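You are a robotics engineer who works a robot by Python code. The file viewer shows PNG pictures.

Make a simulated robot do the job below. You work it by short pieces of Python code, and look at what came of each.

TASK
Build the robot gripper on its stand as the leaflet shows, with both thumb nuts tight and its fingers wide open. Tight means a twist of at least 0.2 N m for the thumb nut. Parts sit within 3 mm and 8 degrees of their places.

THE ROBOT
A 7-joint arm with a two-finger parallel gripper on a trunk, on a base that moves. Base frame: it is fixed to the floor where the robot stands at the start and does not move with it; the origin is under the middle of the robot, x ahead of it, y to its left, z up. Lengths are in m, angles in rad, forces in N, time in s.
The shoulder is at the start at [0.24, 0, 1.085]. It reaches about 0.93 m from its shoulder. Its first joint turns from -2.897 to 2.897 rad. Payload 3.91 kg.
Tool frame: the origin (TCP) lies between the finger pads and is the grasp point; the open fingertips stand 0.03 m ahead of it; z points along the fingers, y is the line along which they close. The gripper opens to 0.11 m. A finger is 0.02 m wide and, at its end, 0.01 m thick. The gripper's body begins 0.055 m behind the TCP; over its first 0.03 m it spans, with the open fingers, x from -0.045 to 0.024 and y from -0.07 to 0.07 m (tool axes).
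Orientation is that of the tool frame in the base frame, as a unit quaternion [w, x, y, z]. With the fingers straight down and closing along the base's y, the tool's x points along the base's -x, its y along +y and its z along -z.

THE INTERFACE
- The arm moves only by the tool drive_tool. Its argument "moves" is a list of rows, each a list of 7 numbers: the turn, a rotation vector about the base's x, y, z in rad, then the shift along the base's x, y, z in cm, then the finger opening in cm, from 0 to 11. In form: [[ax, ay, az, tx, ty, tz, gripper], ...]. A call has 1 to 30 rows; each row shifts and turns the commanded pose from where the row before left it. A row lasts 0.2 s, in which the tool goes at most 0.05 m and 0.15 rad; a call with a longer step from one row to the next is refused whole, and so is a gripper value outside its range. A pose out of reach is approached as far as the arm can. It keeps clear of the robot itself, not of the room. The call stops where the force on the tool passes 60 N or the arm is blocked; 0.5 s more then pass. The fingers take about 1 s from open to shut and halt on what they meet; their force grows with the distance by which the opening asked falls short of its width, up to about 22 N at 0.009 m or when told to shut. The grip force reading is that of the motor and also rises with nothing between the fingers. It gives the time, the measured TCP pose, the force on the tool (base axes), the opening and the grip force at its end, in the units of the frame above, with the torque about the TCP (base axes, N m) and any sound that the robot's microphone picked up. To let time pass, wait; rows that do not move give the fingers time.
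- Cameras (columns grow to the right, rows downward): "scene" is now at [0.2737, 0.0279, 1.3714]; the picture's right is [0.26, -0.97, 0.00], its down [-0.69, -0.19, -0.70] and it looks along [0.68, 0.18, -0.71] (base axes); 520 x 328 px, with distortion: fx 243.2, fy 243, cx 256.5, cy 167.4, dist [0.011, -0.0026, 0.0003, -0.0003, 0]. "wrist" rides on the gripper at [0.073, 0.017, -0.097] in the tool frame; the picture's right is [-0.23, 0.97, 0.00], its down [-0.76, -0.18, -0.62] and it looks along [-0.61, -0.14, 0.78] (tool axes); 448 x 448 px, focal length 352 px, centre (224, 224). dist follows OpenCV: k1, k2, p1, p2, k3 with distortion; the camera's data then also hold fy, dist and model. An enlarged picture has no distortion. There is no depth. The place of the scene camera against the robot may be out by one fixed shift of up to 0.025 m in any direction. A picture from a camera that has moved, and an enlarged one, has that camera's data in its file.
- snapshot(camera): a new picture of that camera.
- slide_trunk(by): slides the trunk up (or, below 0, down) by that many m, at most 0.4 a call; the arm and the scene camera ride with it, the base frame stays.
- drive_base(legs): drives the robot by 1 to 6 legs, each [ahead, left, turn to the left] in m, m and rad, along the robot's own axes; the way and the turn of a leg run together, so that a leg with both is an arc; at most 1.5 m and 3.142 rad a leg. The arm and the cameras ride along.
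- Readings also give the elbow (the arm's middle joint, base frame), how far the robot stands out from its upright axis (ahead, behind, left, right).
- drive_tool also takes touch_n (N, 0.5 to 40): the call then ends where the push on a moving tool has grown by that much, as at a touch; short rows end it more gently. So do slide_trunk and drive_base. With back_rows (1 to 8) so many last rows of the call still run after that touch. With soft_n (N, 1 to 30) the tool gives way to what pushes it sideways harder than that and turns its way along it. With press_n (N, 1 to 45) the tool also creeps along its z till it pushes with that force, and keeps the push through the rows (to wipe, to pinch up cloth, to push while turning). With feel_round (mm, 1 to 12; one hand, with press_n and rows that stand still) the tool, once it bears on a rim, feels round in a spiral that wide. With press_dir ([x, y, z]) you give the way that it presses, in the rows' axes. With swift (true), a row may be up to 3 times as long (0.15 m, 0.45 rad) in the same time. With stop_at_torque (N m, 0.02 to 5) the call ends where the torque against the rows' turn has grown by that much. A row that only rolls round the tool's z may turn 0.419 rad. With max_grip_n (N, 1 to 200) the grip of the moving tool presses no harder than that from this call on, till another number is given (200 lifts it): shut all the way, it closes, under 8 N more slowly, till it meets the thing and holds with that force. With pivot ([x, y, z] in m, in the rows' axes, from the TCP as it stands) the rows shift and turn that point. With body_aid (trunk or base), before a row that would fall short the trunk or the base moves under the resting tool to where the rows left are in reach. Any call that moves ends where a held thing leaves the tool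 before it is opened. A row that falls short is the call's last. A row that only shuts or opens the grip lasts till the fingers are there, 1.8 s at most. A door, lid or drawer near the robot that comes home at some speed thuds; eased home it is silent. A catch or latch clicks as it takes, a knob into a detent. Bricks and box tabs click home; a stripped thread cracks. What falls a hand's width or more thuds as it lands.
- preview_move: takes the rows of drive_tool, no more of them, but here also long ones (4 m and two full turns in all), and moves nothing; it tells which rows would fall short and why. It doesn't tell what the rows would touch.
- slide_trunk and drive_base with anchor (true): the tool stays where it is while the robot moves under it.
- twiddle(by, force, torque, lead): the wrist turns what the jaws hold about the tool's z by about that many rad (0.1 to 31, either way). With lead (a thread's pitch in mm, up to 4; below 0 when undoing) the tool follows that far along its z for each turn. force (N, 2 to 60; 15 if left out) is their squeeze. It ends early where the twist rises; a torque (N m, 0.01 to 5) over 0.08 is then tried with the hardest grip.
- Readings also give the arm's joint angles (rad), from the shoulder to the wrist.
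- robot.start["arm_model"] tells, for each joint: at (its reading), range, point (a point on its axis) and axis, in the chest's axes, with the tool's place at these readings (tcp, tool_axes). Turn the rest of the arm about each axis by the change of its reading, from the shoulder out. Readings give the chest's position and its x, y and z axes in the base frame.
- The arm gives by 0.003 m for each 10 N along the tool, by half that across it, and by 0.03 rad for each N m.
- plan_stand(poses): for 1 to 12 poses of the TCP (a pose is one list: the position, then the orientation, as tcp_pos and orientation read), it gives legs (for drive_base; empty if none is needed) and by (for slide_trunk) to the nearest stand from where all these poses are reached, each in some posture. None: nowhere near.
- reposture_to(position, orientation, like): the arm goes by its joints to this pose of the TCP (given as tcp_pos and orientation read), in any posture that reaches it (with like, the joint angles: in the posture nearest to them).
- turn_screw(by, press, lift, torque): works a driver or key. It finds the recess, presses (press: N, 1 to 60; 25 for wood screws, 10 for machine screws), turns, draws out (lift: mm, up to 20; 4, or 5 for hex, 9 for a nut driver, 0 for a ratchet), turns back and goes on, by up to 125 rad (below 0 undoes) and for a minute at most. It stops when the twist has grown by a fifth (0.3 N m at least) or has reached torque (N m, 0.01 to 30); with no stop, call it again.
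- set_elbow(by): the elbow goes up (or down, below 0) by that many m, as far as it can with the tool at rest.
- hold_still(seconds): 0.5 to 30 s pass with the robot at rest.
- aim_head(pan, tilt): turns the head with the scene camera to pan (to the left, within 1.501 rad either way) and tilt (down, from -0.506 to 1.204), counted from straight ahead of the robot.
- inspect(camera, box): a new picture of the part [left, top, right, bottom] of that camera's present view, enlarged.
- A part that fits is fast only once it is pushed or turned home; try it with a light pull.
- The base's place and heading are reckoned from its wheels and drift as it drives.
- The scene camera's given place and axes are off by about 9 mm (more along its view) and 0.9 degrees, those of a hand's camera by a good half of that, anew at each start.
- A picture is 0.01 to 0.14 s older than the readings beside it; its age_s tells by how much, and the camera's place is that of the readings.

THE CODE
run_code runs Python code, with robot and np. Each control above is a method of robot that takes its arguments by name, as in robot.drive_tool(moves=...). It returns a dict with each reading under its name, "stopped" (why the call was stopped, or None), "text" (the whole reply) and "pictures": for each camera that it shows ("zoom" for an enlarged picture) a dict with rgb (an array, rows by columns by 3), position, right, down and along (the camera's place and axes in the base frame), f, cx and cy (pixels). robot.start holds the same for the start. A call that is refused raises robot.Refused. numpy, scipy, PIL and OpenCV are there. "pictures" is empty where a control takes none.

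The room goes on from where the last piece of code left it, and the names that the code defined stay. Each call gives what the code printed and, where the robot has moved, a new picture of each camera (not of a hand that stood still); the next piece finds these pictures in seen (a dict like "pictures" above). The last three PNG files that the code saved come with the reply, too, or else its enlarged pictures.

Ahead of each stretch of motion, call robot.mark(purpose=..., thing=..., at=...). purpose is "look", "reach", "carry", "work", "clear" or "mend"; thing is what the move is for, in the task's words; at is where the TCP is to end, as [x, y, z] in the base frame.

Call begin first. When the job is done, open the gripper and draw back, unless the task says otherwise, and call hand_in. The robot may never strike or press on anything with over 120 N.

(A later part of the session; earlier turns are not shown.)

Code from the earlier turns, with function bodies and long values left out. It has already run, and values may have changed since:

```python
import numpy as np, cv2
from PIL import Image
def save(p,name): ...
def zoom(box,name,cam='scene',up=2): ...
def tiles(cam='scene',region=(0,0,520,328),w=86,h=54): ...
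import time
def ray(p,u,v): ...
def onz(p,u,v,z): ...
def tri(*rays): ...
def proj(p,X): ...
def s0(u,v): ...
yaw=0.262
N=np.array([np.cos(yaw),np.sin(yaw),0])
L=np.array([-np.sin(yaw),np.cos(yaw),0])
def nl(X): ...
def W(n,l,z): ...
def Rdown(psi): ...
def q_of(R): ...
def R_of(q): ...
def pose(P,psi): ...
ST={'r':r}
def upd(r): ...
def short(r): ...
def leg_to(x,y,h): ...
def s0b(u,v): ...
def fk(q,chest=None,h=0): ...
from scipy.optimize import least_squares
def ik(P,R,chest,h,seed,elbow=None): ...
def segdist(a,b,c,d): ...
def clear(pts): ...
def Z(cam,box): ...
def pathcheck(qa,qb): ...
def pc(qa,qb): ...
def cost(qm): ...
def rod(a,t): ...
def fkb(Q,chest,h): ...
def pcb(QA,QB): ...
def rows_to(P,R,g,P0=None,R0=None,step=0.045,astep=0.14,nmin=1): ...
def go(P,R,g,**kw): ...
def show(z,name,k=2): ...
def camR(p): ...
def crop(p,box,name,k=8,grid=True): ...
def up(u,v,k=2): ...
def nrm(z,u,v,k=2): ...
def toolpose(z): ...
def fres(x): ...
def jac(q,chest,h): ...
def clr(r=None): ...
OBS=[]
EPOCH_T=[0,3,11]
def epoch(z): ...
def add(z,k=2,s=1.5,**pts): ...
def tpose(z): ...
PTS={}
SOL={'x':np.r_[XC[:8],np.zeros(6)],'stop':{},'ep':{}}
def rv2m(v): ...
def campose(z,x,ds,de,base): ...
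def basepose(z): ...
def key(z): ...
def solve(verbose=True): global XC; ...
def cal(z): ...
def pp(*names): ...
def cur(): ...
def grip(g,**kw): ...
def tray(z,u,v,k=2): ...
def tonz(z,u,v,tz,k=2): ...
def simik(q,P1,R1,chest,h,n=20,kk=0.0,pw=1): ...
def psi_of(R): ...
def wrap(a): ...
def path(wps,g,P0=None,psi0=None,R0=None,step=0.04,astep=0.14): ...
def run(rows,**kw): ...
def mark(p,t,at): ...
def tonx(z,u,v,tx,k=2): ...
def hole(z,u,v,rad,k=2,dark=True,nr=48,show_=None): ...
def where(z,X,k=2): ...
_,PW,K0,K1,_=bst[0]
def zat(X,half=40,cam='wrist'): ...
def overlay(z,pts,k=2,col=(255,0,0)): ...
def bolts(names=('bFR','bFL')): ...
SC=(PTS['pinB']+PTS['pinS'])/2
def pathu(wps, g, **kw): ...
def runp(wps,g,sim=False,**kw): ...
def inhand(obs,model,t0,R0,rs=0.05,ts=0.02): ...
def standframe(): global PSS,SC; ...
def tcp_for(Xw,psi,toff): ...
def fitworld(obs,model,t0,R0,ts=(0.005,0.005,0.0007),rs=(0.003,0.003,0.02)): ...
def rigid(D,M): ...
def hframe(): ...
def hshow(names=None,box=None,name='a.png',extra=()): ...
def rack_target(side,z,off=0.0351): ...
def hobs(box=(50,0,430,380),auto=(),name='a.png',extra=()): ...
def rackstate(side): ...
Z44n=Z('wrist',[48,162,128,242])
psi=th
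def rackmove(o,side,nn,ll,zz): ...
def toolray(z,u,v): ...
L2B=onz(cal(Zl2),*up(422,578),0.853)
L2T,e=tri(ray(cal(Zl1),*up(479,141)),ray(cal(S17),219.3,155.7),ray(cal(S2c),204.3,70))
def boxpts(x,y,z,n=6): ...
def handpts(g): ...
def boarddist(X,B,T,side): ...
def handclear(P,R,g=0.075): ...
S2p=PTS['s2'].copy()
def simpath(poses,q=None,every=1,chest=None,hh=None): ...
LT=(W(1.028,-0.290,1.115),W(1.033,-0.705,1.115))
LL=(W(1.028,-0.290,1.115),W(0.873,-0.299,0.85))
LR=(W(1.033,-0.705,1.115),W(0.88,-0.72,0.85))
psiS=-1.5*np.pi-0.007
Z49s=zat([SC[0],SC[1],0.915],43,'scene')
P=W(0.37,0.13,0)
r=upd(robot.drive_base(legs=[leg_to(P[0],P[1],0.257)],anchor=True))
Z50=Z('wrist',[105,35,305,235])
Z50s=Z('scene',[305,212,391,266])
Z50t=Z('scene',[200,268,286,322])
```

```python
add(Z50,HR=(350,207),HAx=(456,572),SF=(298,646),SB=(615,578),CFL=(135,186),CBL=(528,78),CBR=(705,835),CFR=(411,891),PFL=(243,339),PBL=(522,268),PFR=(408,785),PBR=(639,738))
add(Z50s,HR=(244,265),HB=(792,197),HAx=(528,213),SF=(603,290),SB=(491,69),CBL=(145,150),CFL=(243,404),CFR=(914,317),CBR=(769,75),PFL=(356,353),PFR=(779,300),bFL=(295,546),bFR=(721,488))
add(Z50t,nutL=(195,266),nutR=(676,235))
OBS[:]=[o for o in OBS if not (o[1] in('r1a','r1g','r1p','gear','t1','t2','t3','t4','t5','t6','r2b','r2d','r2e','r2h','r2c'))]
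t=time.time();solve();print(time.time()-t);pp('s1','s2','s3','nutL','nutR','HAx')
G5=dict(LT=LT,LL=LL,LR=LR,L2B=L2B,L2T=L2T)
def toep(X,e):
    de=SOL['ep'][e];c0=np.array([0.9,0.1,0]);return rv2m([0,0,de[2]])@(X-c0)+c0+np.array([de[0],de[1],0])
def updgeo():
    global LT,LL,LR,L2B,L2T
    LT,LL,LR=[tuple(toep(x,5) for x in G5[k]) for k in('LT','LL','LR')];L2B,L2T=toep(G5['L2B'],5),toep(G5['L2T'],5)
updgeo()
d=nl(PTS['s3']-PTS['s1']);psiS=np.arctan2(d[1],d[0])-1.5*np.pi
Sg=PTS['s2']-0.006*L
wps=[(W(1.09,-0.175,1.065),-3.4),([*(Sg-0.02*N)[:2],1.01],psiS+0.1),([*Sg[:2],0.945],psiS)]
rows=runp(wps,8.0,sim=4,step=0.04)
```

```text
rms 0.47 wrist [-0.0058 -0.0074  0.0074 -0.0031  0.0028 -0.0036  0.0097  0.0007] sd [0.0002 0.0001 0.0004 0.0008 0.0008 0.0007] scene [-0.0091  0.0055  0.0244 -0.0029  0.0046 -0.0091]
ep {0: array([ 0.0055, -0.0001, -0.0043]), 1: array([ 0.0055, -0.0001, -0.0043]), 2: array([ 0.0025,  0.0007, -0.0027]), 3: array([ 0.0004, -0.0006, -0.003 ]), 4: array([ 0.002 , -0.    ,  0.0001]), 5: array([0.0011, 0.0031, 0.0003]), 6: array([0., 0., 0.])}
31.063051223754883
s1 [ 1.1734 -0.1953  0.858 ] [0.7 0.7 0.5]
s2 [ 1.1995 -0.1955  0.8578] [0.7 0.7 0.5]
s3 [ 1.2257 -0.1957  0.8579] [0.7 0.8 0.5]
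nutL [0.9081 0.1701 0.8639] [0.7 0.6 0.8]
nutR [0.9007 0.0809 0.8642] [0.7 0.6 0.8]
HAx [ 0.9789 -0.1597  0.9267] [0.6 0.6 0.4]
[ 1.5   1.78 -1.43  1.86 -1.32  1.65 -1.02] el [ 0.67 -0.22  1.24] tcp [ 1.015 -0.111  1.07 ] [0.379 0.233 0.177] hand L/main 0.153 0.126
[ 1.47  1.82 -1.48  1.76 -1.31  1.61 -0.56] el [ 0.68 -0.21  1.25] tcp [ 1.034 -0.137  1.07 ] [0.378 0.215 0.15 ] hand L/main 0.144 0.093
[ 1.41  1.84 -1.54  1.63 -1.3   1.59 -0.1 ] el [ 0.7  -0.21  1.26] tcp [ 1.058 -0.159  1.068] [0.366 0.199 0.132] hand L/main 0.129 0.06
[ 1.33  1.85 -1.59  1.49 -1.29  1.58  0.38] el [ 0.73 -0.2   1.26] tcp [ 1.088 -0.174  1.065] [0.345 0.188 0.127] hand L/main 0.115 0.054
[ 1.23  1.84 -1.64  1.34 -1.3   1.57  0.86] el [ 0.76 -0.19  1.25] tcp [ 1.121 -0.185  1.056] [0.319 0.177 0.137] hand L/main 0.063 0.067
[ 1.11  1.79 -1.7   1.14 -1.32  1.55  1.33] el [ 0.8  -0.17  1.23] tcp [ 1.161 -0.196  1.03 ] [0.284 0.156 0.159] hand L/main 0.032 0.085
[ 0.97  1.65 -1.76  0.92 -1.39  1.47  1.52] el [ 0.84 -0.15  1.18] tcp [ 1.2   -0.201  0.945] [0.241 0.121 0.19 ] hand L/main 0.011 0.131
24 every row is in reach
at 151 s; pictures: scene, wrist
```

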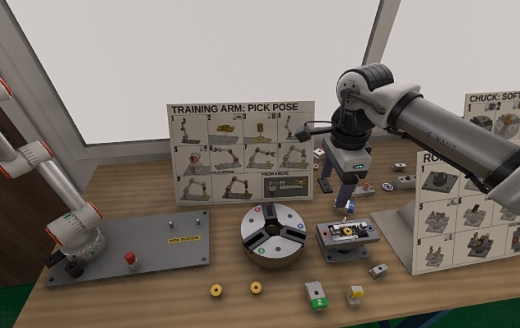

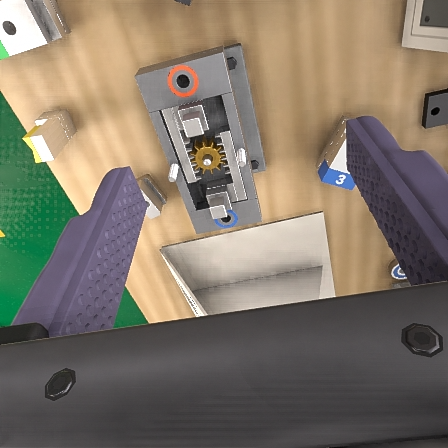

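```python
def localize(*zs):
    k=key(zs[0]);ob=[o for o in OBS if key(o[0])==k and o[1] in PTS];b=basepose(zs[0]);de=SOL['ep'].get(epoch(zs[0]),np.zeros(3))
    def f(ds):
        oo,Rc=campose(zs[0],SOL['x'],ds,de,b);e=[]
        for z,n,o,s in ob:
            X=Rc.T@(PTS[n]-oo);e+=list((X[:2]/X[2]-o)/s)
        return np.r_[e,ds/np.array([.0008]*3+[.0015]*3)]
    s=least_squares(f,np.zeros(6),x_scale=1e-3);SOL['stop'][k]=s.x;print('loc',s.x,np.round(s.fun[:-6],1))
wps=[(W(1.09,-0.18,1.065),-3.4),([*(Sg-0.02*N-0.012*L)[:2],1.01],psiS+0.1),([*(Sg-0.008*L)[:2],0.93],psiS)]
r=runp(wps,8.0,step=0.04)
Z51=zat(PTS['s2'],90);Image.fromarray(overlay(Z51,[PTS[n] for n in('s1','s2','s3')])).save('a.png');print({n:np.round(where(Z51,PTS[n])) for n in('s1','s2','s3')})
Z51s=Z('scene',[285,120,395,189]);show(Z51s,'b.png')
```

```text
t 156.8 stop: None | tcp [1.2114 0.1081 0.9296] nl [ 1.1981 -0.2094  0.9296] q [-0.002, 0.79, -0.613, 0.001] F [0.1, 0.7, 0.3] M [-0.01, 0.0, 0.03] grip 0.0798 0.1
   joints [0.96, 1.674, -1.868, 0.911, -1.304, 1.4, 1.497] elbow [ 0.8459 -0.1451  1.1868] base [0.3298, 0.2232, 0.264] trunk [-0.674, 0.008]
   >> joints allow a turn about the tool's z of: [1.571, -4.363]
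   clear [0.243 0.115 0.184]
{'s1': array([707., 394.]), 's2': array([447., 448.]), 's3': array([199., 500.])}
at 157 s; pictures: scene, wrist, a.png, b.png
```

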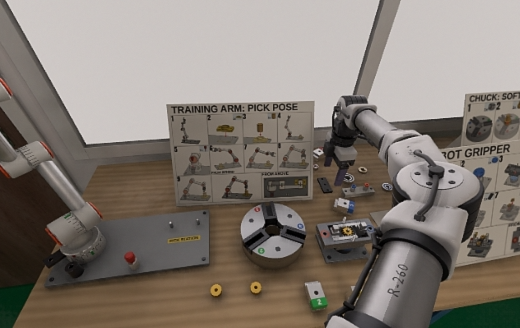

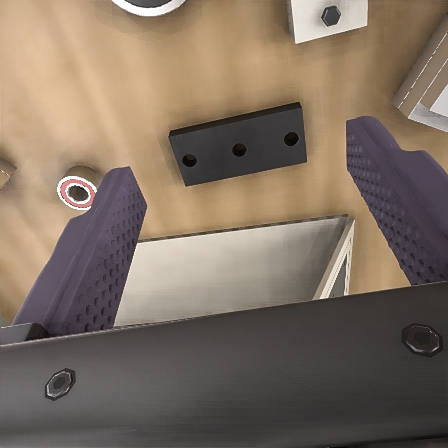

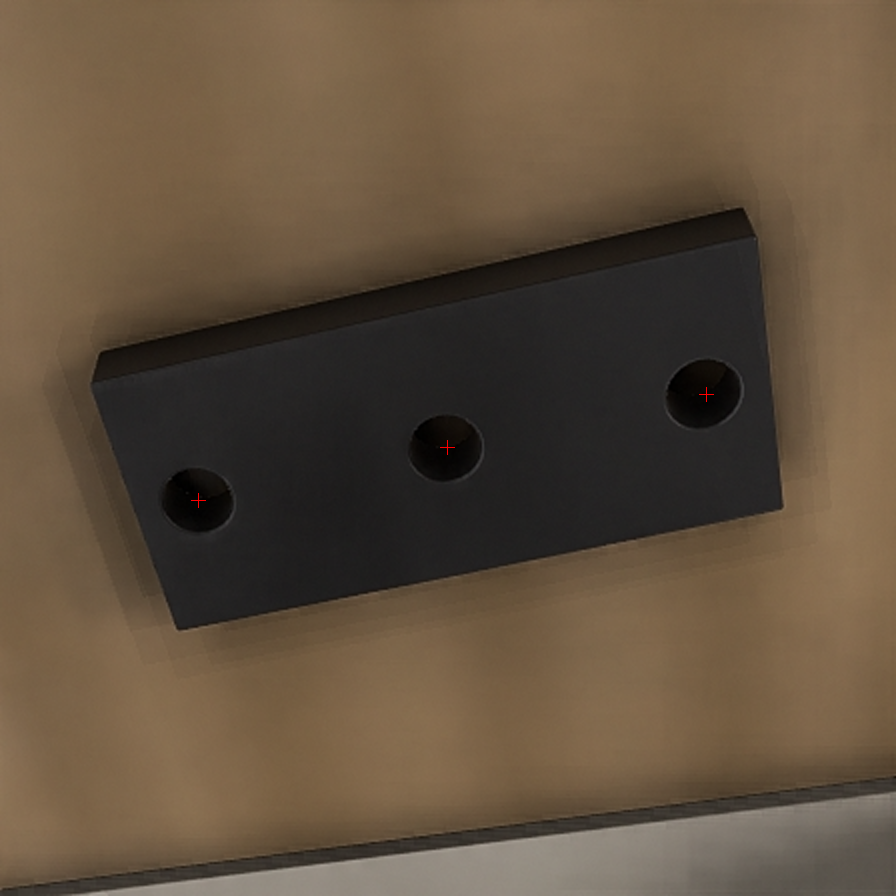

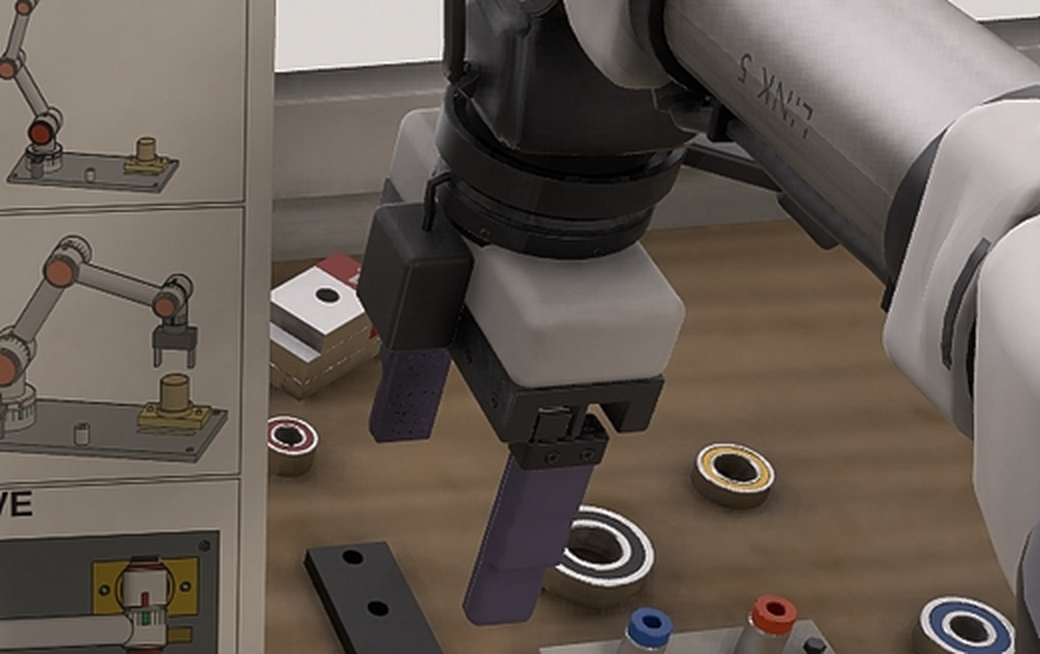

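```python
add(Z51,s1=(704,393),s2=(446,447),s3=(198,500));localize(Z51)
Sg=PTS['s2']-0.004*L
rows,_=pathu([([*Sg[:2],0.888],psiS)],7.6,step=0.025);rows+=[[0,0,0,0,0,-0.15,7.6]]*7
r=run(rows,touch_n=3)
r=grip(0)
Z52=Z('wrist',[140,70,340,270])
if r['grip_width']>0.06:
    mark('carry','black strap',[SC[0],SC[1],0.95])
    d=-0.3*L
    r=run([[0,0,0,0,0,0.4,0],[0,0,0,d[0],d[1],1.0,0],[0,0,0,d[0],d[1],2.0,0],[0,0,0,d[0],d[1],3.0,0]])
Z53=Z('wrist',[140,70,340,270]);show(Z52,'a.png');show(Z53,'b.png')
```

```text
loc [-0.0002 -0.0001  0.0003 -0.      0.0002 -0.0003] [ 0.5  0.3 -0.2  0.  -0.2 -0.3]
t 160.8 stop: stopped in row 9: the force on the tool changed by as much as was asked; the commanded pose now lies on the row's line, as far along as the tool got | tcp [1.2106 0.1192 0.88  ] nl [ 1.2002 -0.1984  0.88  ] q [-0.001, 0.793, -0.61, 0.0] F [0.9, -0.6, 0.5] M [0.02, -0.01, -0.01] grip 0.0757 0.1
   joints [0.939, 1.606, -1.901, 0.902, -1.335, 1.337, 1.506] elbow [ 0.8508 -0.1414  1.156 ] base [0.3298, 0.2232, 0.264] trunk [-0.674, 0.008]
   >> joints allow a turn about the tool's z of: [1.571, -4.363]
   >> stopped in row 9: the force on the tool changed by as much as was asked; the commanded pose now lies on the row's line, as far along as the tool got
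   clear [0.231 0.115 0.193]
t 162.0 stop: None | tcp [1.2105 0.1194 0.88  ] nl [ 1.2001 -0.1982  0.88  ] q [-0.001, 0.793, -0.61, 0.0] F [-0.7, 0.8, 0.0] M [0.02, 0.01, -0.01] grip 0.0653 21.7
   joints [0.939, 1.606, -1.899, 0.904, -1.335, 1.337, 1.506] elbow [ 0.8508 -0.1414  1.156 ] base [0.3298, 0.2232, 0.264] trunk [-0.674, 0.008]
   >> mean force: [0.19, -0.04, 0.18]
   >> joints allow a turn about the tool's z of: [1.571, -4.363]
t 163.4 stop: None | tcp [1.2136 0.1093 0.9435] nl [ 1.2005 -0.2088  0.9435] q [0.0, 0.793, -0.61, 0.0] F [0.0, 0.0, 0.0] M [-0.01, -0.02, 0.01] grip 0.0653 22.4
   joints [0.951, 1.689, -1.859, 0.897, -1.295, 1.424, 1.484] elbow [ 0.8493 -0.1445  1.1899] base [0.3298, 0.2232, 0.264] trunk [-0.674, 0.008]
   >> joints allow a turn about the tool's z of: [1.571, -4.363]
   clear [0.245 0.12  0.188]
at 163 s; pictures: scene, wrist, a.png, b.png
```

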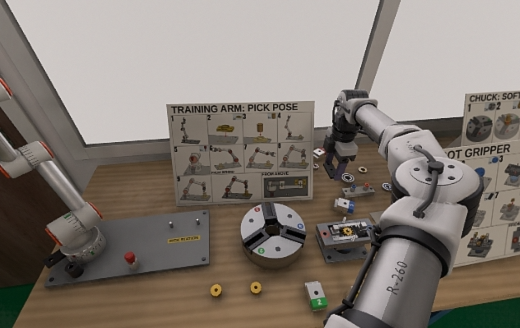

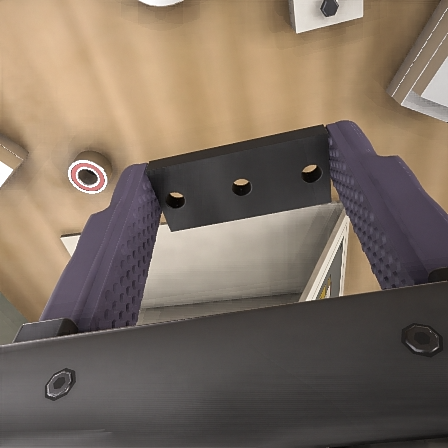

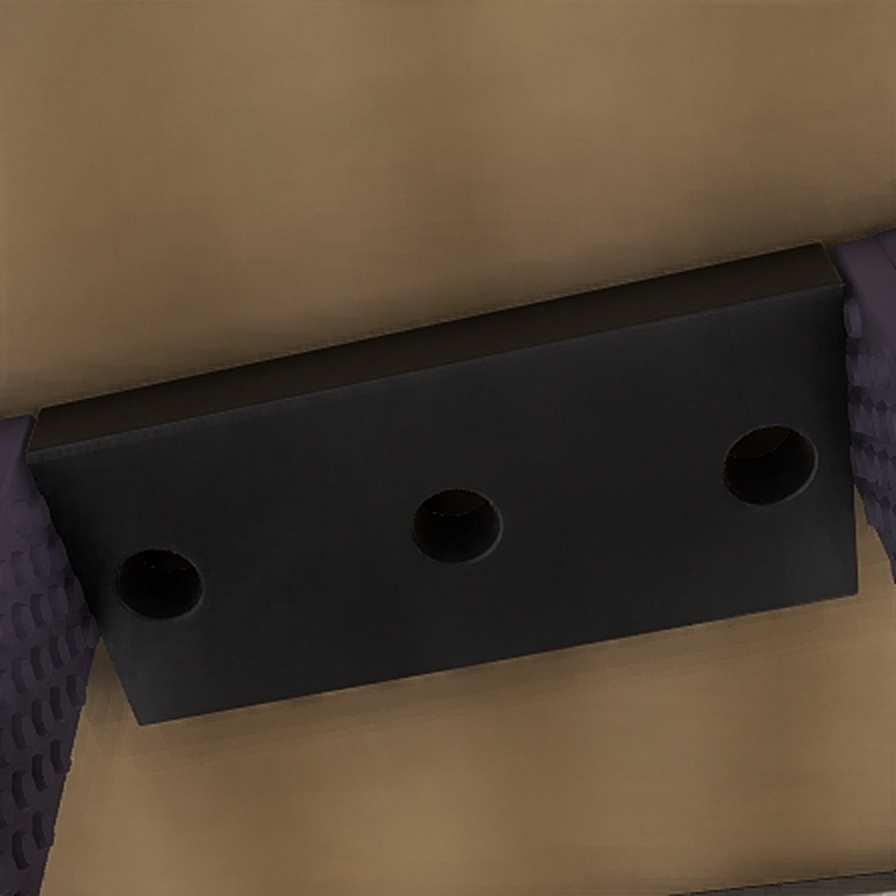

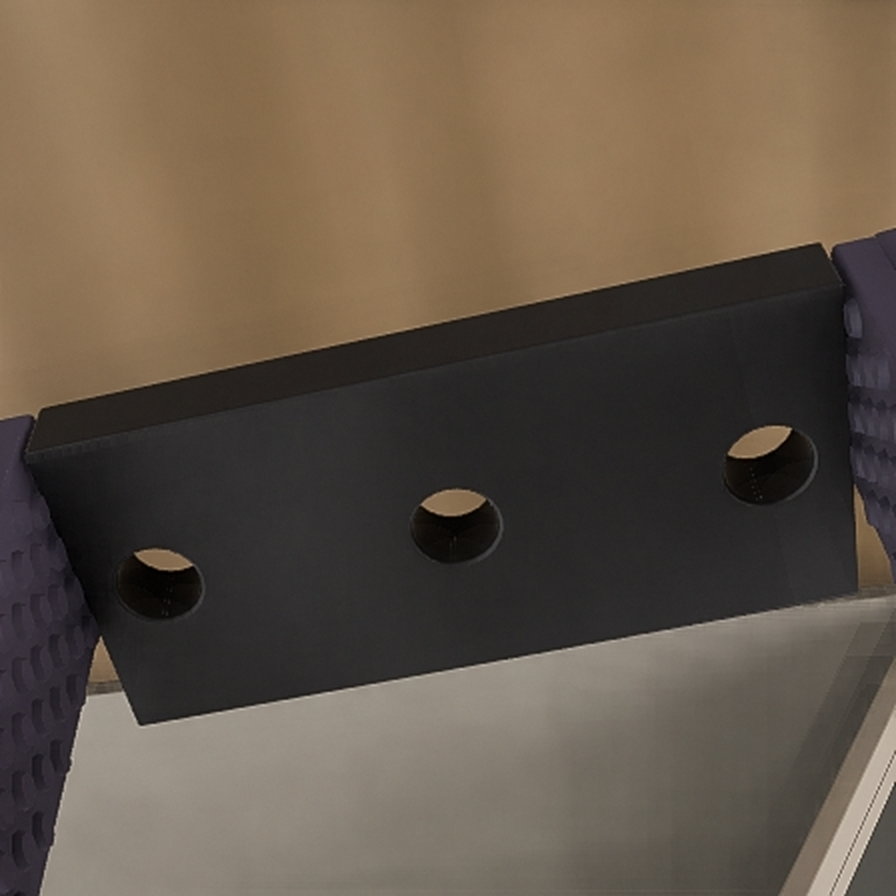

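```python
hs=[tonz(Z53,*uv,0.0222) for uv in [(160.5,584),(457,525.5),(770,465)]];print(hs,np.linalg.norm(hs[2]-hs[0]))
tS=(hs[0]+hs[2])/2;tS[2]=0.030;aS=np.arctan2(-(hs[2]-hs[0])[0],(hs[2]-hs[0])[1]);print(tS,aS)
HCw,HPS=hframe();psi=HPS-1.5*np.pi+aS
Pt=tcp_for([HCw[0],HCw[1],0.946],psi,tS)
wps=[(W(1.17,-0.20,1.01),psiS),(W(1.09,-0.15,1.035),psi),(W(1.0,-0.15,1.015),psi),(Pt,psi)]
rows=runp(wps,0,sim=2,step=0.035)
r=runp(wps,0,step=0.035)
Z54=hobs(box=(90,0,400,310));Z54s=zat([HCw[0],HCw[1],0.93],45,'scene');show(Z54s,'b.png')
```

```text
[array([-0.0046, -0.0259,  0.0222]), array([-0.0044,  0.0002,  0.0222]), array([-0.0043,  0.0262,  0.0222])] 0.052083048350180274
[-0.0045  0.0002  0.03  ] -0.004156431109801604
[ 0.99  1.73 -1.82  0.95 -1.29  1.46  1.51] el [ 0.84 -0.15  1.21] tcp [ 1.192 -0.207  0.974] [0.255 0.13  0.181] hand L/main 0.02 0.112
[ 1.12  1.82 -1.75  1.19 -1.27  1.5   1.62] el [ 0.79 -0.17  1.24] tcp [ 1.155 -0.192  1.019] [0.291 0.154 0.157] hand L/main 0.037 0.082
[ 1.27  1.86 -1.68  1.49 -1.27  1.49  1.77] el [ 0.75 -0.19  1.26] tcp [ 1.105 -0.156  1.034] [0.332 0.178 0.151] hand L/main 0.058 0.05
[ 1.45  1.87 -1.63  1.74 -1.29  1.47  1.85] el [ 0.69 -0.21  1.26] tcp [ 1.044 -0.145  1.03 ] [0.377 0.184 0.143] hand L/main 0.11 0.047
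[ 1.6   1.82 -1.62  1.9  -1.35  1.44  1.86] el [ 0.64 -0.22  1.25] tcp [ 0.99  -0.154  1.004] [0.412 0.167 0.135] hand L/main 0.146 0.044
[ 1.63  1.78 -1.66  1.92 -1.4   1.42  1.84] el [ 0.63 -0.22  1.23] tcp [ 0.979 -0.164  0.976] [0.413 0.149 0.126] hand L/main 0.144 0.034
10 every row is in reach
t 165.9 stop: None | tcp [0.9889 0.0946 0.977 ] nl [ 0.9797 -0.1648  0.977 ] q [0.001, 0.793, -0.61, 0.0] F [0.5, 0.4, 0.1] M [0.0, 0.03, -0.01] grip 0.0653 22.0
   joints [1.618, 1.855, -1.719, 1.918, -1.347, 1.342, 1.829] elbow [ 0.6302 -0.2188  1.2549] base [0.3298, 0.2232, 0.264] trunk [-0.674, 0.008]
   >> joints allow a turn about the tool's z of: [1.047, -4.712]
   clear [0.422 0.149 0.127]
{'HR': (496, 699), 'HB': (341, -9), 'HAx': (437, 444), 'SF': (627, 449), 'SB': (264, 522), 'CFL': (655, 715), 'CBL': (360, 764), 'CFR': (575, -196), 'CBR': (76, -51), 'PFL': (605, 619), 'PBL': (364, 662), 'PFR': (540, 78), 'PBR': (207, 163)}
at 166 s; pictures: scene, wrist, a.png, b.png
```

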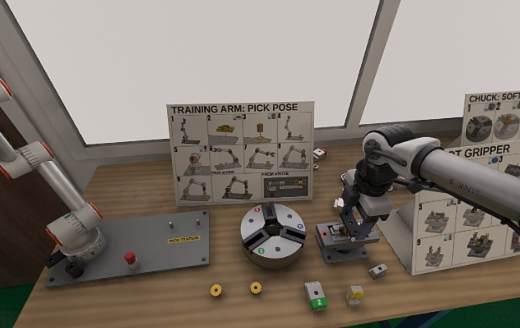

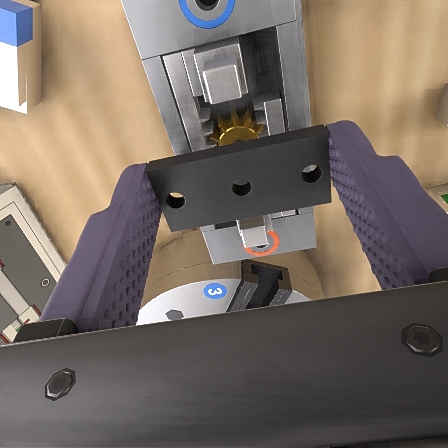

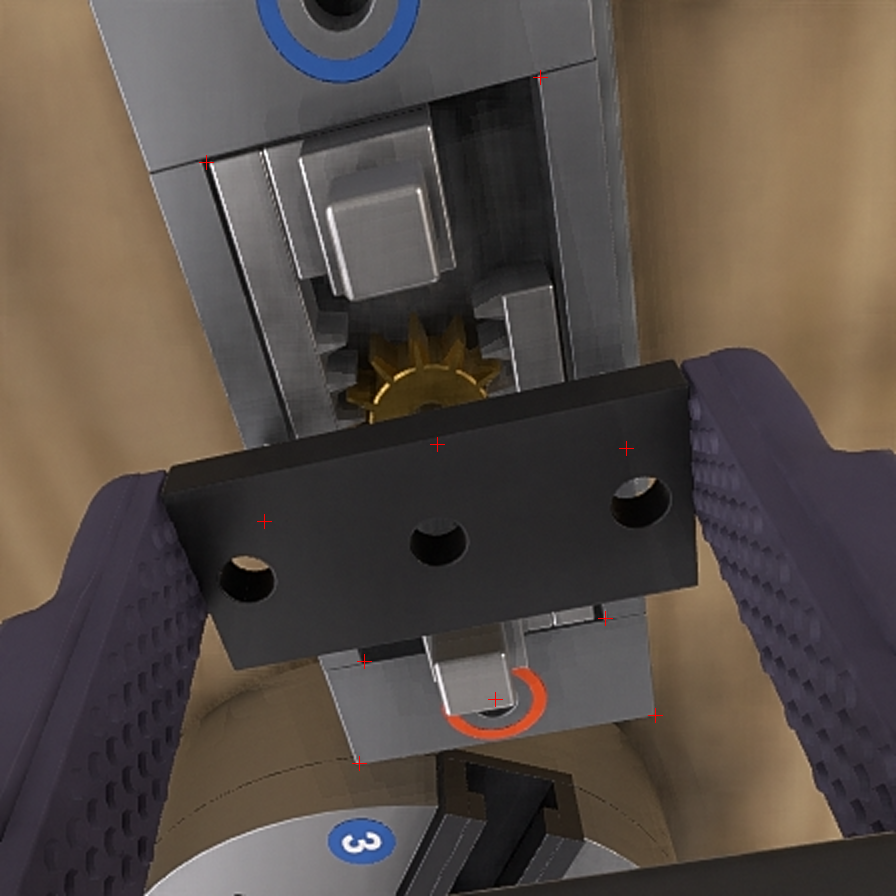

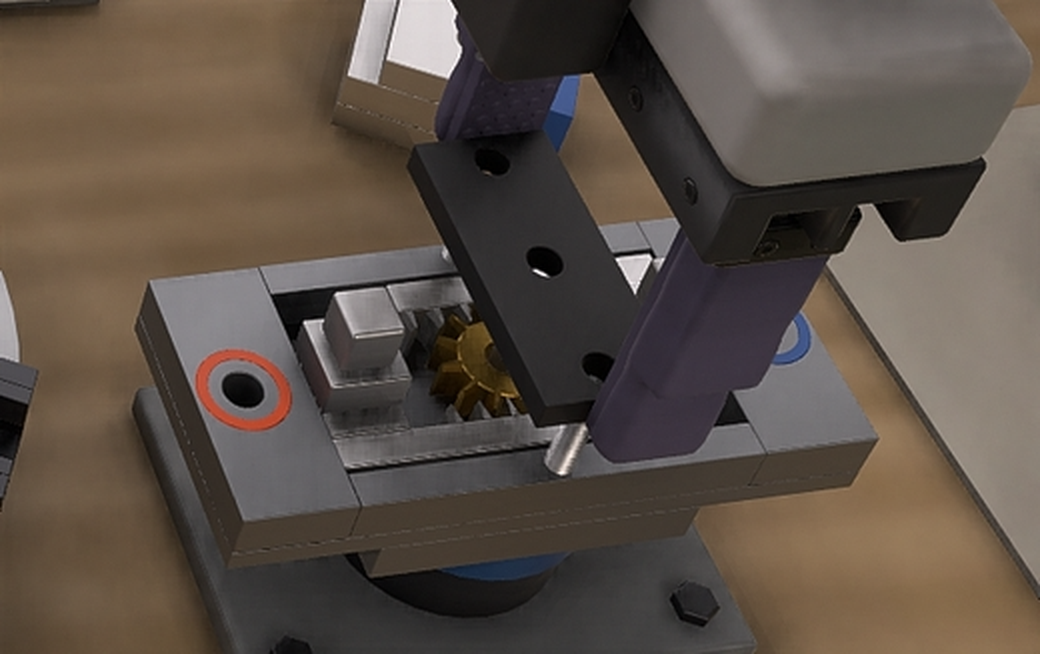

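```python
add(Z54,s=1.0,PFR=(539,75),PBR=(204,160),PFL=(603,618),PBL=(362,661),CFL=(654,714),CBL=(357,763));localize(Z54)
P,R=cur();c,th=hframe();Rh=rv2m([0,0,th+yaw])
hh=[Rh.T@(P+R.apply(np.r_[h_[:2],0.03])-c)*1000 for h_ in hs];print(hh)
m=(hh[0]+hh[2])/2;dps=float(-np.arctan2((hh[0]-hh[2])[1],(hh[0]-hh[2])[0]));d=Rh@np.array([-m[0],-m[1],21.5-m[2]])/10;print(d,dps)
r=run([[0,0,dps,*map(float,d),0],[0,0,0,0,0,-0.5,0],[0,0,0,0,0,-1.75,0]],touch_n=5)
Z55=Z('wrist',[140,70,340,270]);show(Z55,'a.png')
```

```text
loc [-0.0004  0.0003 -0.0002 -0.0001  0.0001  0.0004] [-0.2  0.4 -0.2 -0.4  0.7  0.4  0.   0.  -0.4 -0.4  0.4 -0.1]
[array([26.4997, -0.1085, 26.3882]), array([ 0.4259, -0.2504, 26.4215]), array([-25.583 ,  -0.2733,  26.4546])]
[-0.0492  0.0067 -0.4921] -0.003164049919729963
t 167.8 stop: stopped in row 3: the force on the tool changed by as much as was asked; the commanded pose now lies on the row's line, as far along as the tool got | tcp [0.9888 0.0956 0.9502] nl [ 0.9798 -0.1638  0.9502] q [0.002, 0.789, -0.614, 0.0] F [0.2, 0.1, 0.9] M [0.06, -0.01, 0.03] grip 0.0653 21.6
   joints [1.607, 1.826, -1.766, 1.922, -1.393, 1.307, 1.85] elbow [ 0.6337 -0.2227  1.2418] base [0.3298, 0.2232, 0.264] trunk [-0.675, 0.007]
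   >> joints allow a turn about the tool's z of: [1.047, -4.712]
   >> stopped in row 3: the force on the tool changed by as much as was asked; the commanded pose now lies on the row's line, as far along as the tool got
   clear [0.413 0.14  0.127]
at 168 s; pictures: scene, wrist, a.png
```

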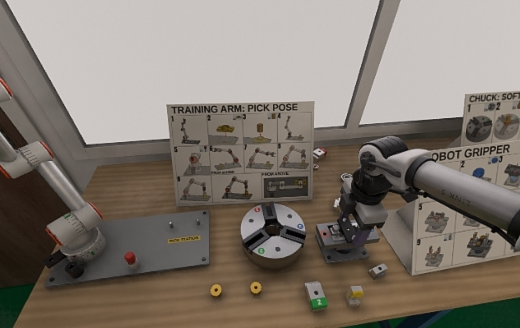

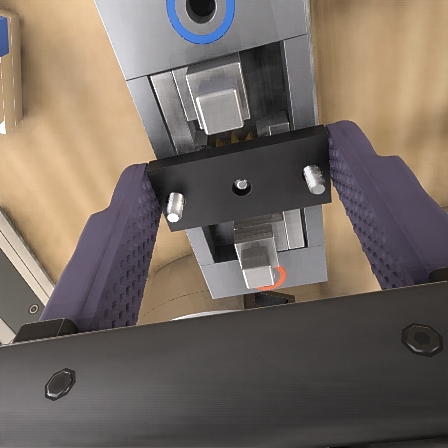

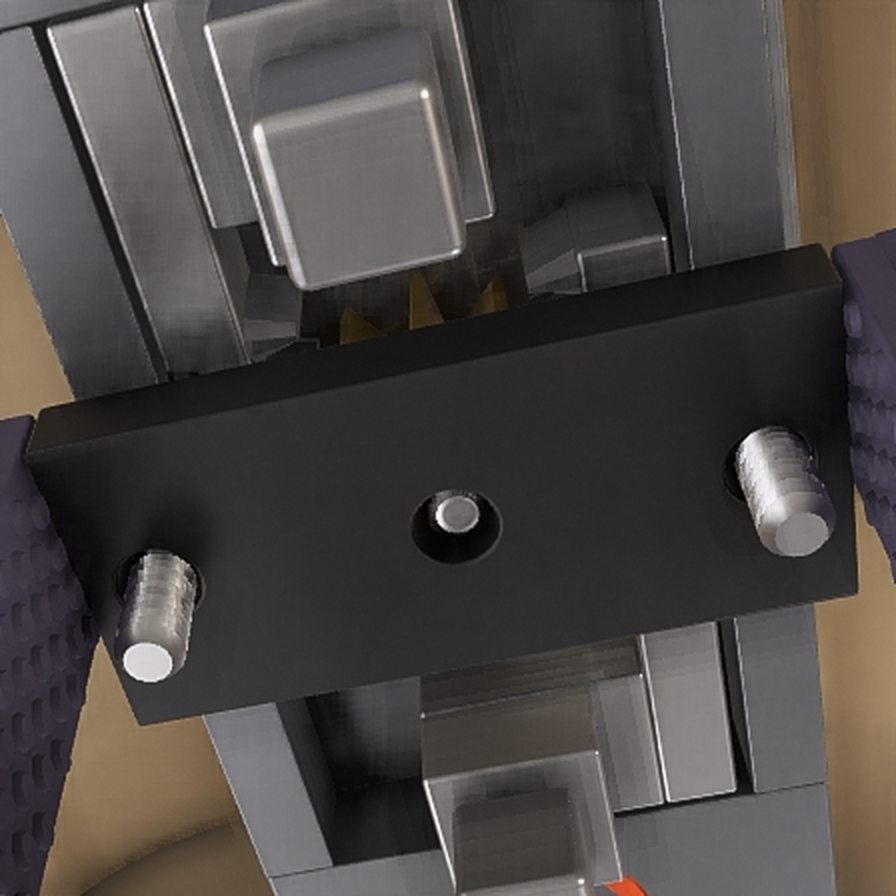

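```python
mark('clear','black strap',[Pt[0],Pt[1],1.02])
r=grip(7.6)
Za=zat(PTS['SB']-[0,0,0.005],37);Zb=zat(PTS['SF']-[0,0,0.005],37)
ims=[]
for z,n in((Za,'SB'),(Zb,'SF')):
    ims.append(overlay(z,[PTS[n]+W(0,-0.003,-k*0.002) for k in range(0,7)]))
Image.fromarray(np.hstack(ims)).save('a.png')
c=cal(Z44n);nc=onz(c,*up(417,509),0.864);print([round(np.linalg.norm(onz(c,*up(*uv),0.864)-nc)*1000,1) for uv in [(176,470),(661,550),(385,316),(470,690),(340,497),(496,520)]])
print([round(np.linalg.norm(onz(c,*up(415,207),z)-np.r_[nc[:2],z])*1000,1) for z in (0.85,0.851,0.852)])
```

```text
t 168.5 stop: None | tcp [0.9885 0.0957 0.9486] nl [ 0.9796 -0.1636  0.9486] q [0.002, 0.789, -0.614, 0.0] F [0.2, -0.1, -0.1] M [-0.03, 0.03, -0.01] grip 0.0764 0.0
   joints [1.607, 1.826, -1.768, 1.922, -1.393, 1.306, 1.85] elbow [ 0.6337 -0.2227  1.2418] base [0.3298, 0.2232, 0.264] trunk [-0.675, 0.007]
   >> mean force: [-0.03, -0.1, 0.52]
   >> joints allow a turn about the tool's z of: [1.047, -4.712]
[np.float64(12.2), np.float64(12.5), np.float64(12.1), np.float64(12.1), np.float64(3.9), np.float64(4.0)]
[np.float64(10.0), np.float64(10.5), np.float64(11.1)]
at 169 s; pictures: scene, wrist, a.png
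```

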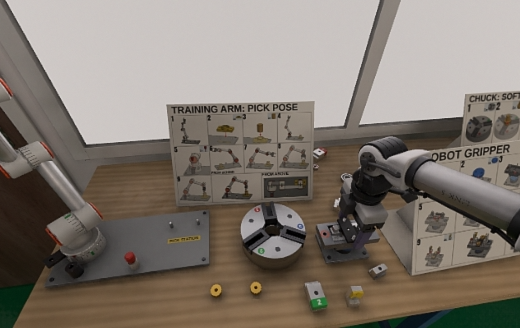

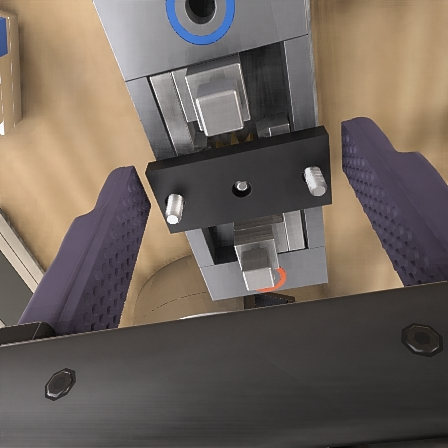

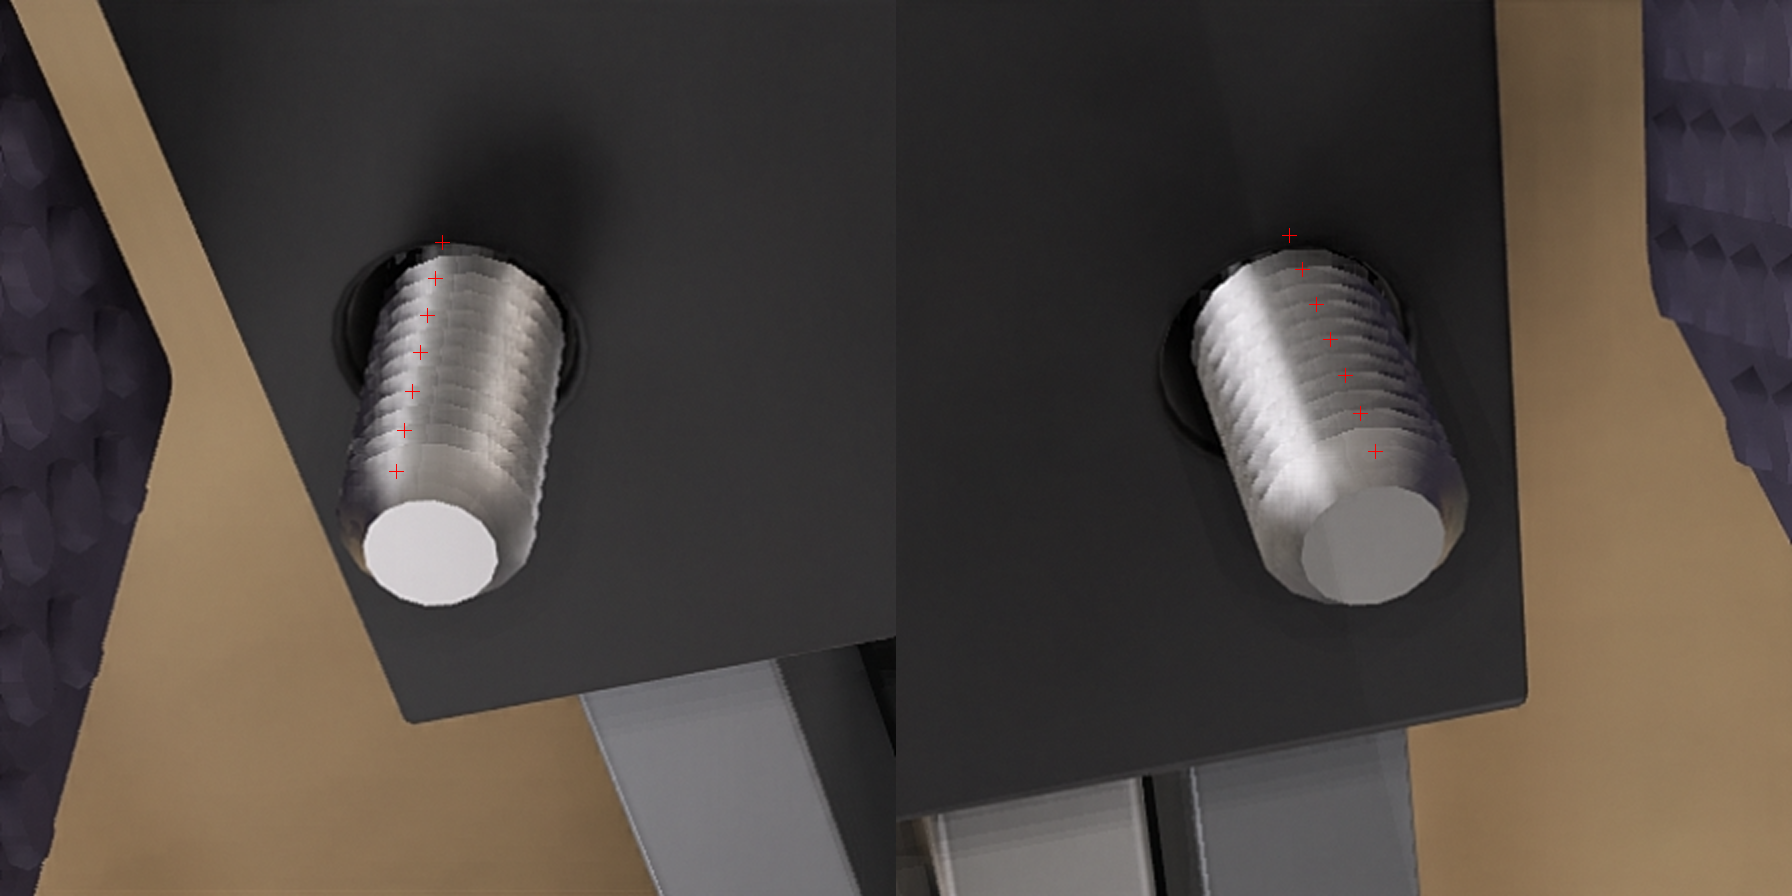

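```python
NR=PTS['nutR'].copy();mark('reach','thumb nut (first)',[NR[0],NR[1],0.881])
P,R=cur();psiN=np.radians(-160)
wps=[([P[0],P[1]+0.002,1.0],psi),(W(0.94,-0.06,1.02),psi+0.8),([NR[0],NR[1]-0.01,0.98],psiN-0.2),([NR[0],NR[1],0.925],psiN)]
gs=[7.6]*3+[3.8]
rows=runp(wps,gs,sim=3,step=0.04)
r=runp(wps,gs,step=0.04)
Z56=zat(NR,50);Image.fromarray(overlay(Z56,[NR])).save('a.png');print(where(Z56,NR))
```

```text
[ 1.62  1.85 -1.69  1.92 -1.34  1.37  1.84] el [ 0.63 -0.22  1.26] tcp [ 0.98  -0.163  0.987] [0.424 0.155 0.127] hand L/main 0.148 0.038
[ 1.66  1.84 -1.57  2.05 -1.33  1.45  1.61] el [ 0.62 -0.22  1.26] tcp [ 0.963 -0.117  1.016] [0.433 0.212 0.174] hand L/main 0.175 0.085
[ 1.66  1.81 -1.5   2.2  -1.34  1.49  1.37] el [ 0.62 -0.22  1.25] tcp [ 0.942 -0.067  1.02 ] [0.429 0.261 0.226] hand L/main 0.201 0.13
[ 1.62  1.77 -1.46  2.35 -1.35  1.51  1.17] el [ 0.63 -0.22  1.24] tcp [ 0.919 -0.005  1.015] [0.411 0.311 0.289] hand L/main 0.232 0.207
[ 1.51  1.73 -1.49  2.48 -1.41  1.49  1.  ] el [ 0.67 -0.22  1.22] tcp [0.899 0.055 0.994] [0.373 0.332 0.351] hand L/main 0.242 0.281
[ 1.41  1.65 -1.71  2.5  -1.63  1.43  0.74] el [ 0.71 -0.22  1.18] tcp [0.901 0.081 0.925] [0.323 0.302 0.375] hand L/main 0.201 0.302
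16 every row is in reach
t 172.2 stop: None | tcp [0.8489 0.3105 0.9258] nl [0.9004 0.08   0.9258] q [-0.001, 0.953, 0.302, -0.002] F [-0.6, 0.6, 0.8] M [-0.02, 0.0, -0.03] grip 0.0375 0.0
   joints [1.393, 1.745, -1.735, 2.498, -1.592, 1.33, 0.744] elbow [ 0.7093 -0.2156  1.2155] base [0.3298, 0.2232, 0.264] trunk [-0.675, 0.007]
   >> joints allow a turn about the tool's z of: [2.269, -3.665]
   clear [0.337 0.311 0.376]
[449.197  449.3996]
at 172 s; pictures: scene, wrist, a.png
```

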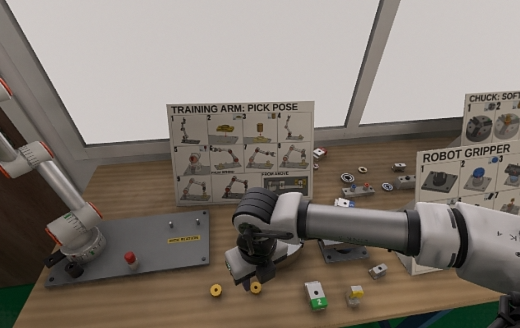

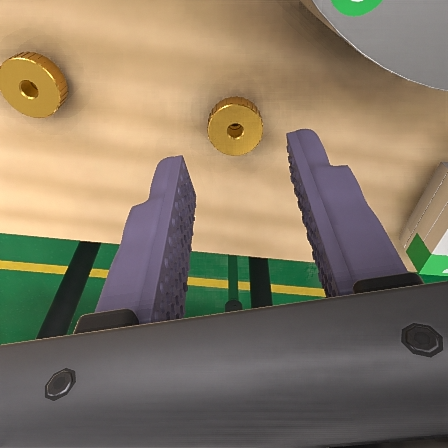

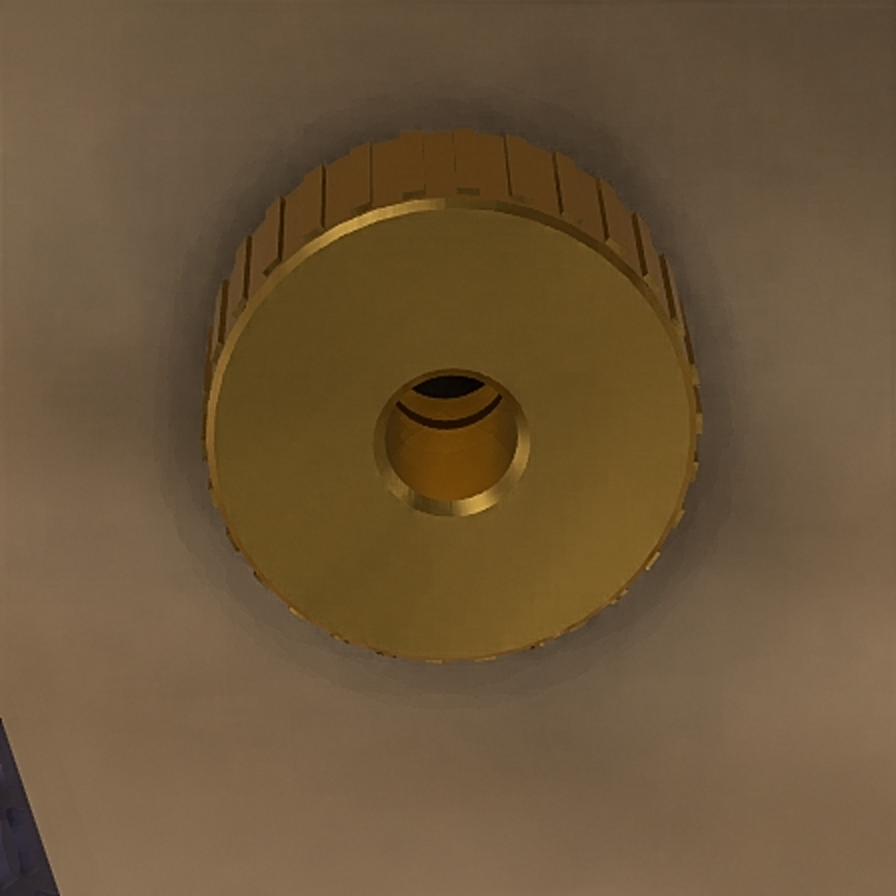

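```python
add(Z56,s=2.5,nutR=(452,442));Z56b=Z('wrist',[0,45,80,125]);localize(Z56)
r=runp([([NR[0],NR[1],0.895],psiN),([NR[0],NR[1],0.8822],psiN)],3.6,step=0.025,touch_n=3)
r=grip(0)
Z57=Z('wrist',[185,115,295,225])
if r['grip_width']>0.02:
    mark('carry','thumb nut (first)',[PTS['SB'][0],PTS['SB'][1],0.97])
    r=run([[0,0,0,0,0,0.4,0],[0,0,0,0,0,1.0,0],[0,0,0,0,0,2.0,0],[0,0,0,0,0,3.0,0]])
Z58=Z('wrist',[185,115,295,225]);show(Z58,'a.png');show(Z56b,'b.png')
```

```text
loc [-0.0003  0.      0.0001  0.      0.0001  0.    ] [-0.   0.1]
t 174.4 stop: None | tcp [0.8481 0.3121 0.8823] nl [0.9    0.0818 0.8823] q [0.0, 0.953, 0.302, 0.003] F [-0.3, 0.5, 0.1] M [-0.03, -0.01, 0.03] grip 0.0352 0.0
   joints [1.363, 1.695, -1.869, 2.482, -1.738, 1.286, 0.775] elbow [ 0.7208 -0.2144  1.1933] base [0.3298, 0.2232, 0.264] trunk [-0.675, 0.007]
   >> joints allow a turn about the tool's z of: [2.269, -3.84]
   clear [0.317 0.296 0.376]
t 175.1 stop: None | tcp [0.8479 0.3121 0.8821] nl [0.8998 0.0818 0.8821] q [0.001, 0.953, 0.303, 0.003] F [-0.5, -0.5, -0.1] M [-0.01, 0.03, 0.04] grip 0.0237 21.8
   joints [1.36, 1.695, -1.871, 2.482, -1.74, 1.29, 0.778] elbow [ 0.7227 -0.2125  1.1921] base [0.3298, 0.2232, 0.264] trunk [-0.675, 0.007]
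   >> mean force: [0.1, 0.05, -0.04]
   >> joints allow a turn about the tool's z of: [2.269, -3.84]
t 176.4 stop: None | tcp [0.8471 0.3139 0.9463] nl [0.8995 0.0838 0.9463] q [0.001, 0.953, 0.304, 0.003] F [-0.3, -0.3, -0.8] M [-0.01, -0.01, -0.03] grip 0.0237 21.8
   joints [1.4, 1.78, -1.669, 2.508, -1.529, 1.344, 0.744] elbow [ 0.7051 -0.2107  1.2319] base [0.3298, 0.2232, 0.264] trunk [-0.675, 0.007]
   >> joints allow a turn about the tool's z of: [2.269, -3.665]
   clear [0.346 0.321 0.378]
at 176 s; pictures: scene, wrist, a.png, b.png
```

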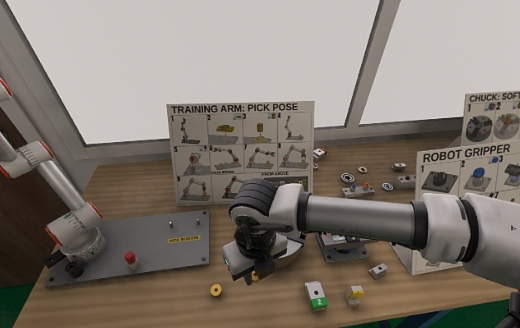

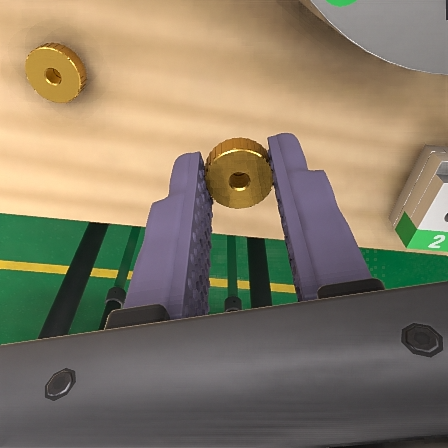

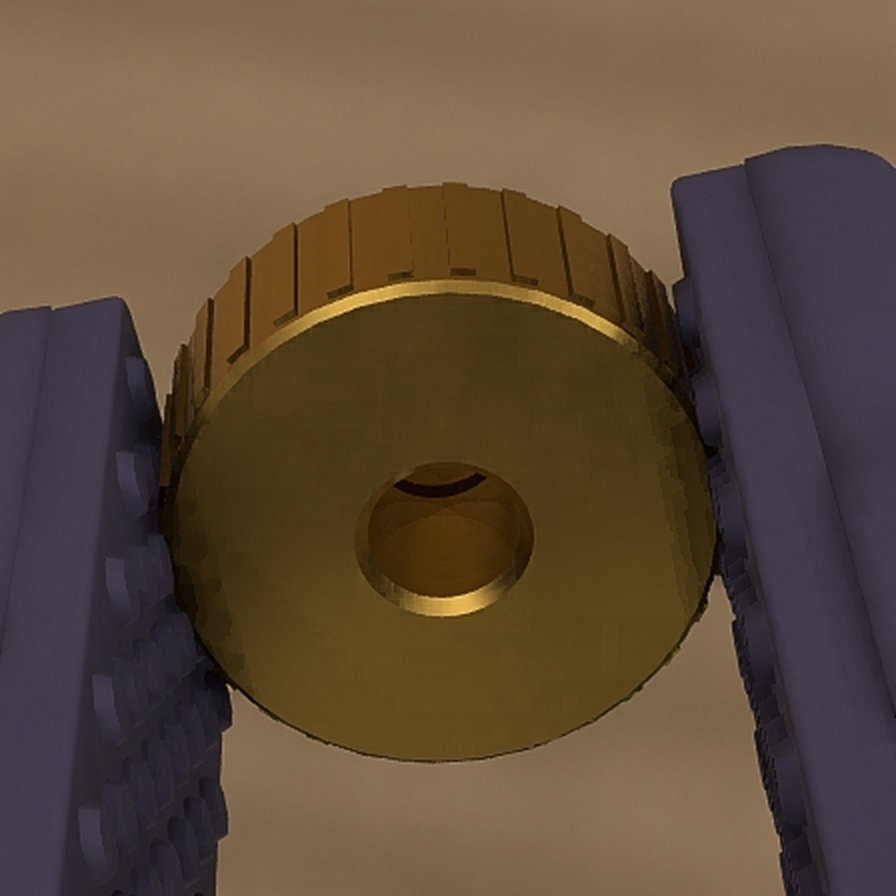

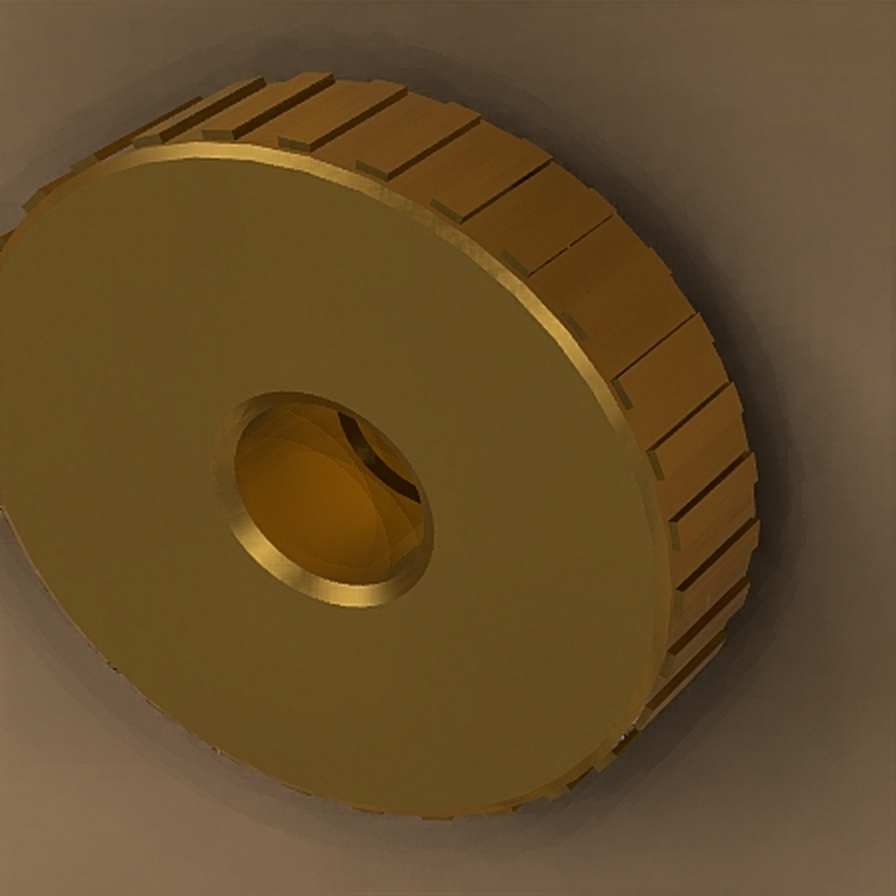

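```python
import inspect as _i
show(Z58,'a.png')
print(cur())
```

```text
(array([0.8481, 0.3127, 0.9463]), Rotation.from_matrix(array([[ 0.8159,  0.5782,  0.0062],
                            [ 0.5782, -0.8159, -0.0006],
                            [ 0.0047,  0.0041, -1.    ]])))
at 176 s; pictures: a.png
```

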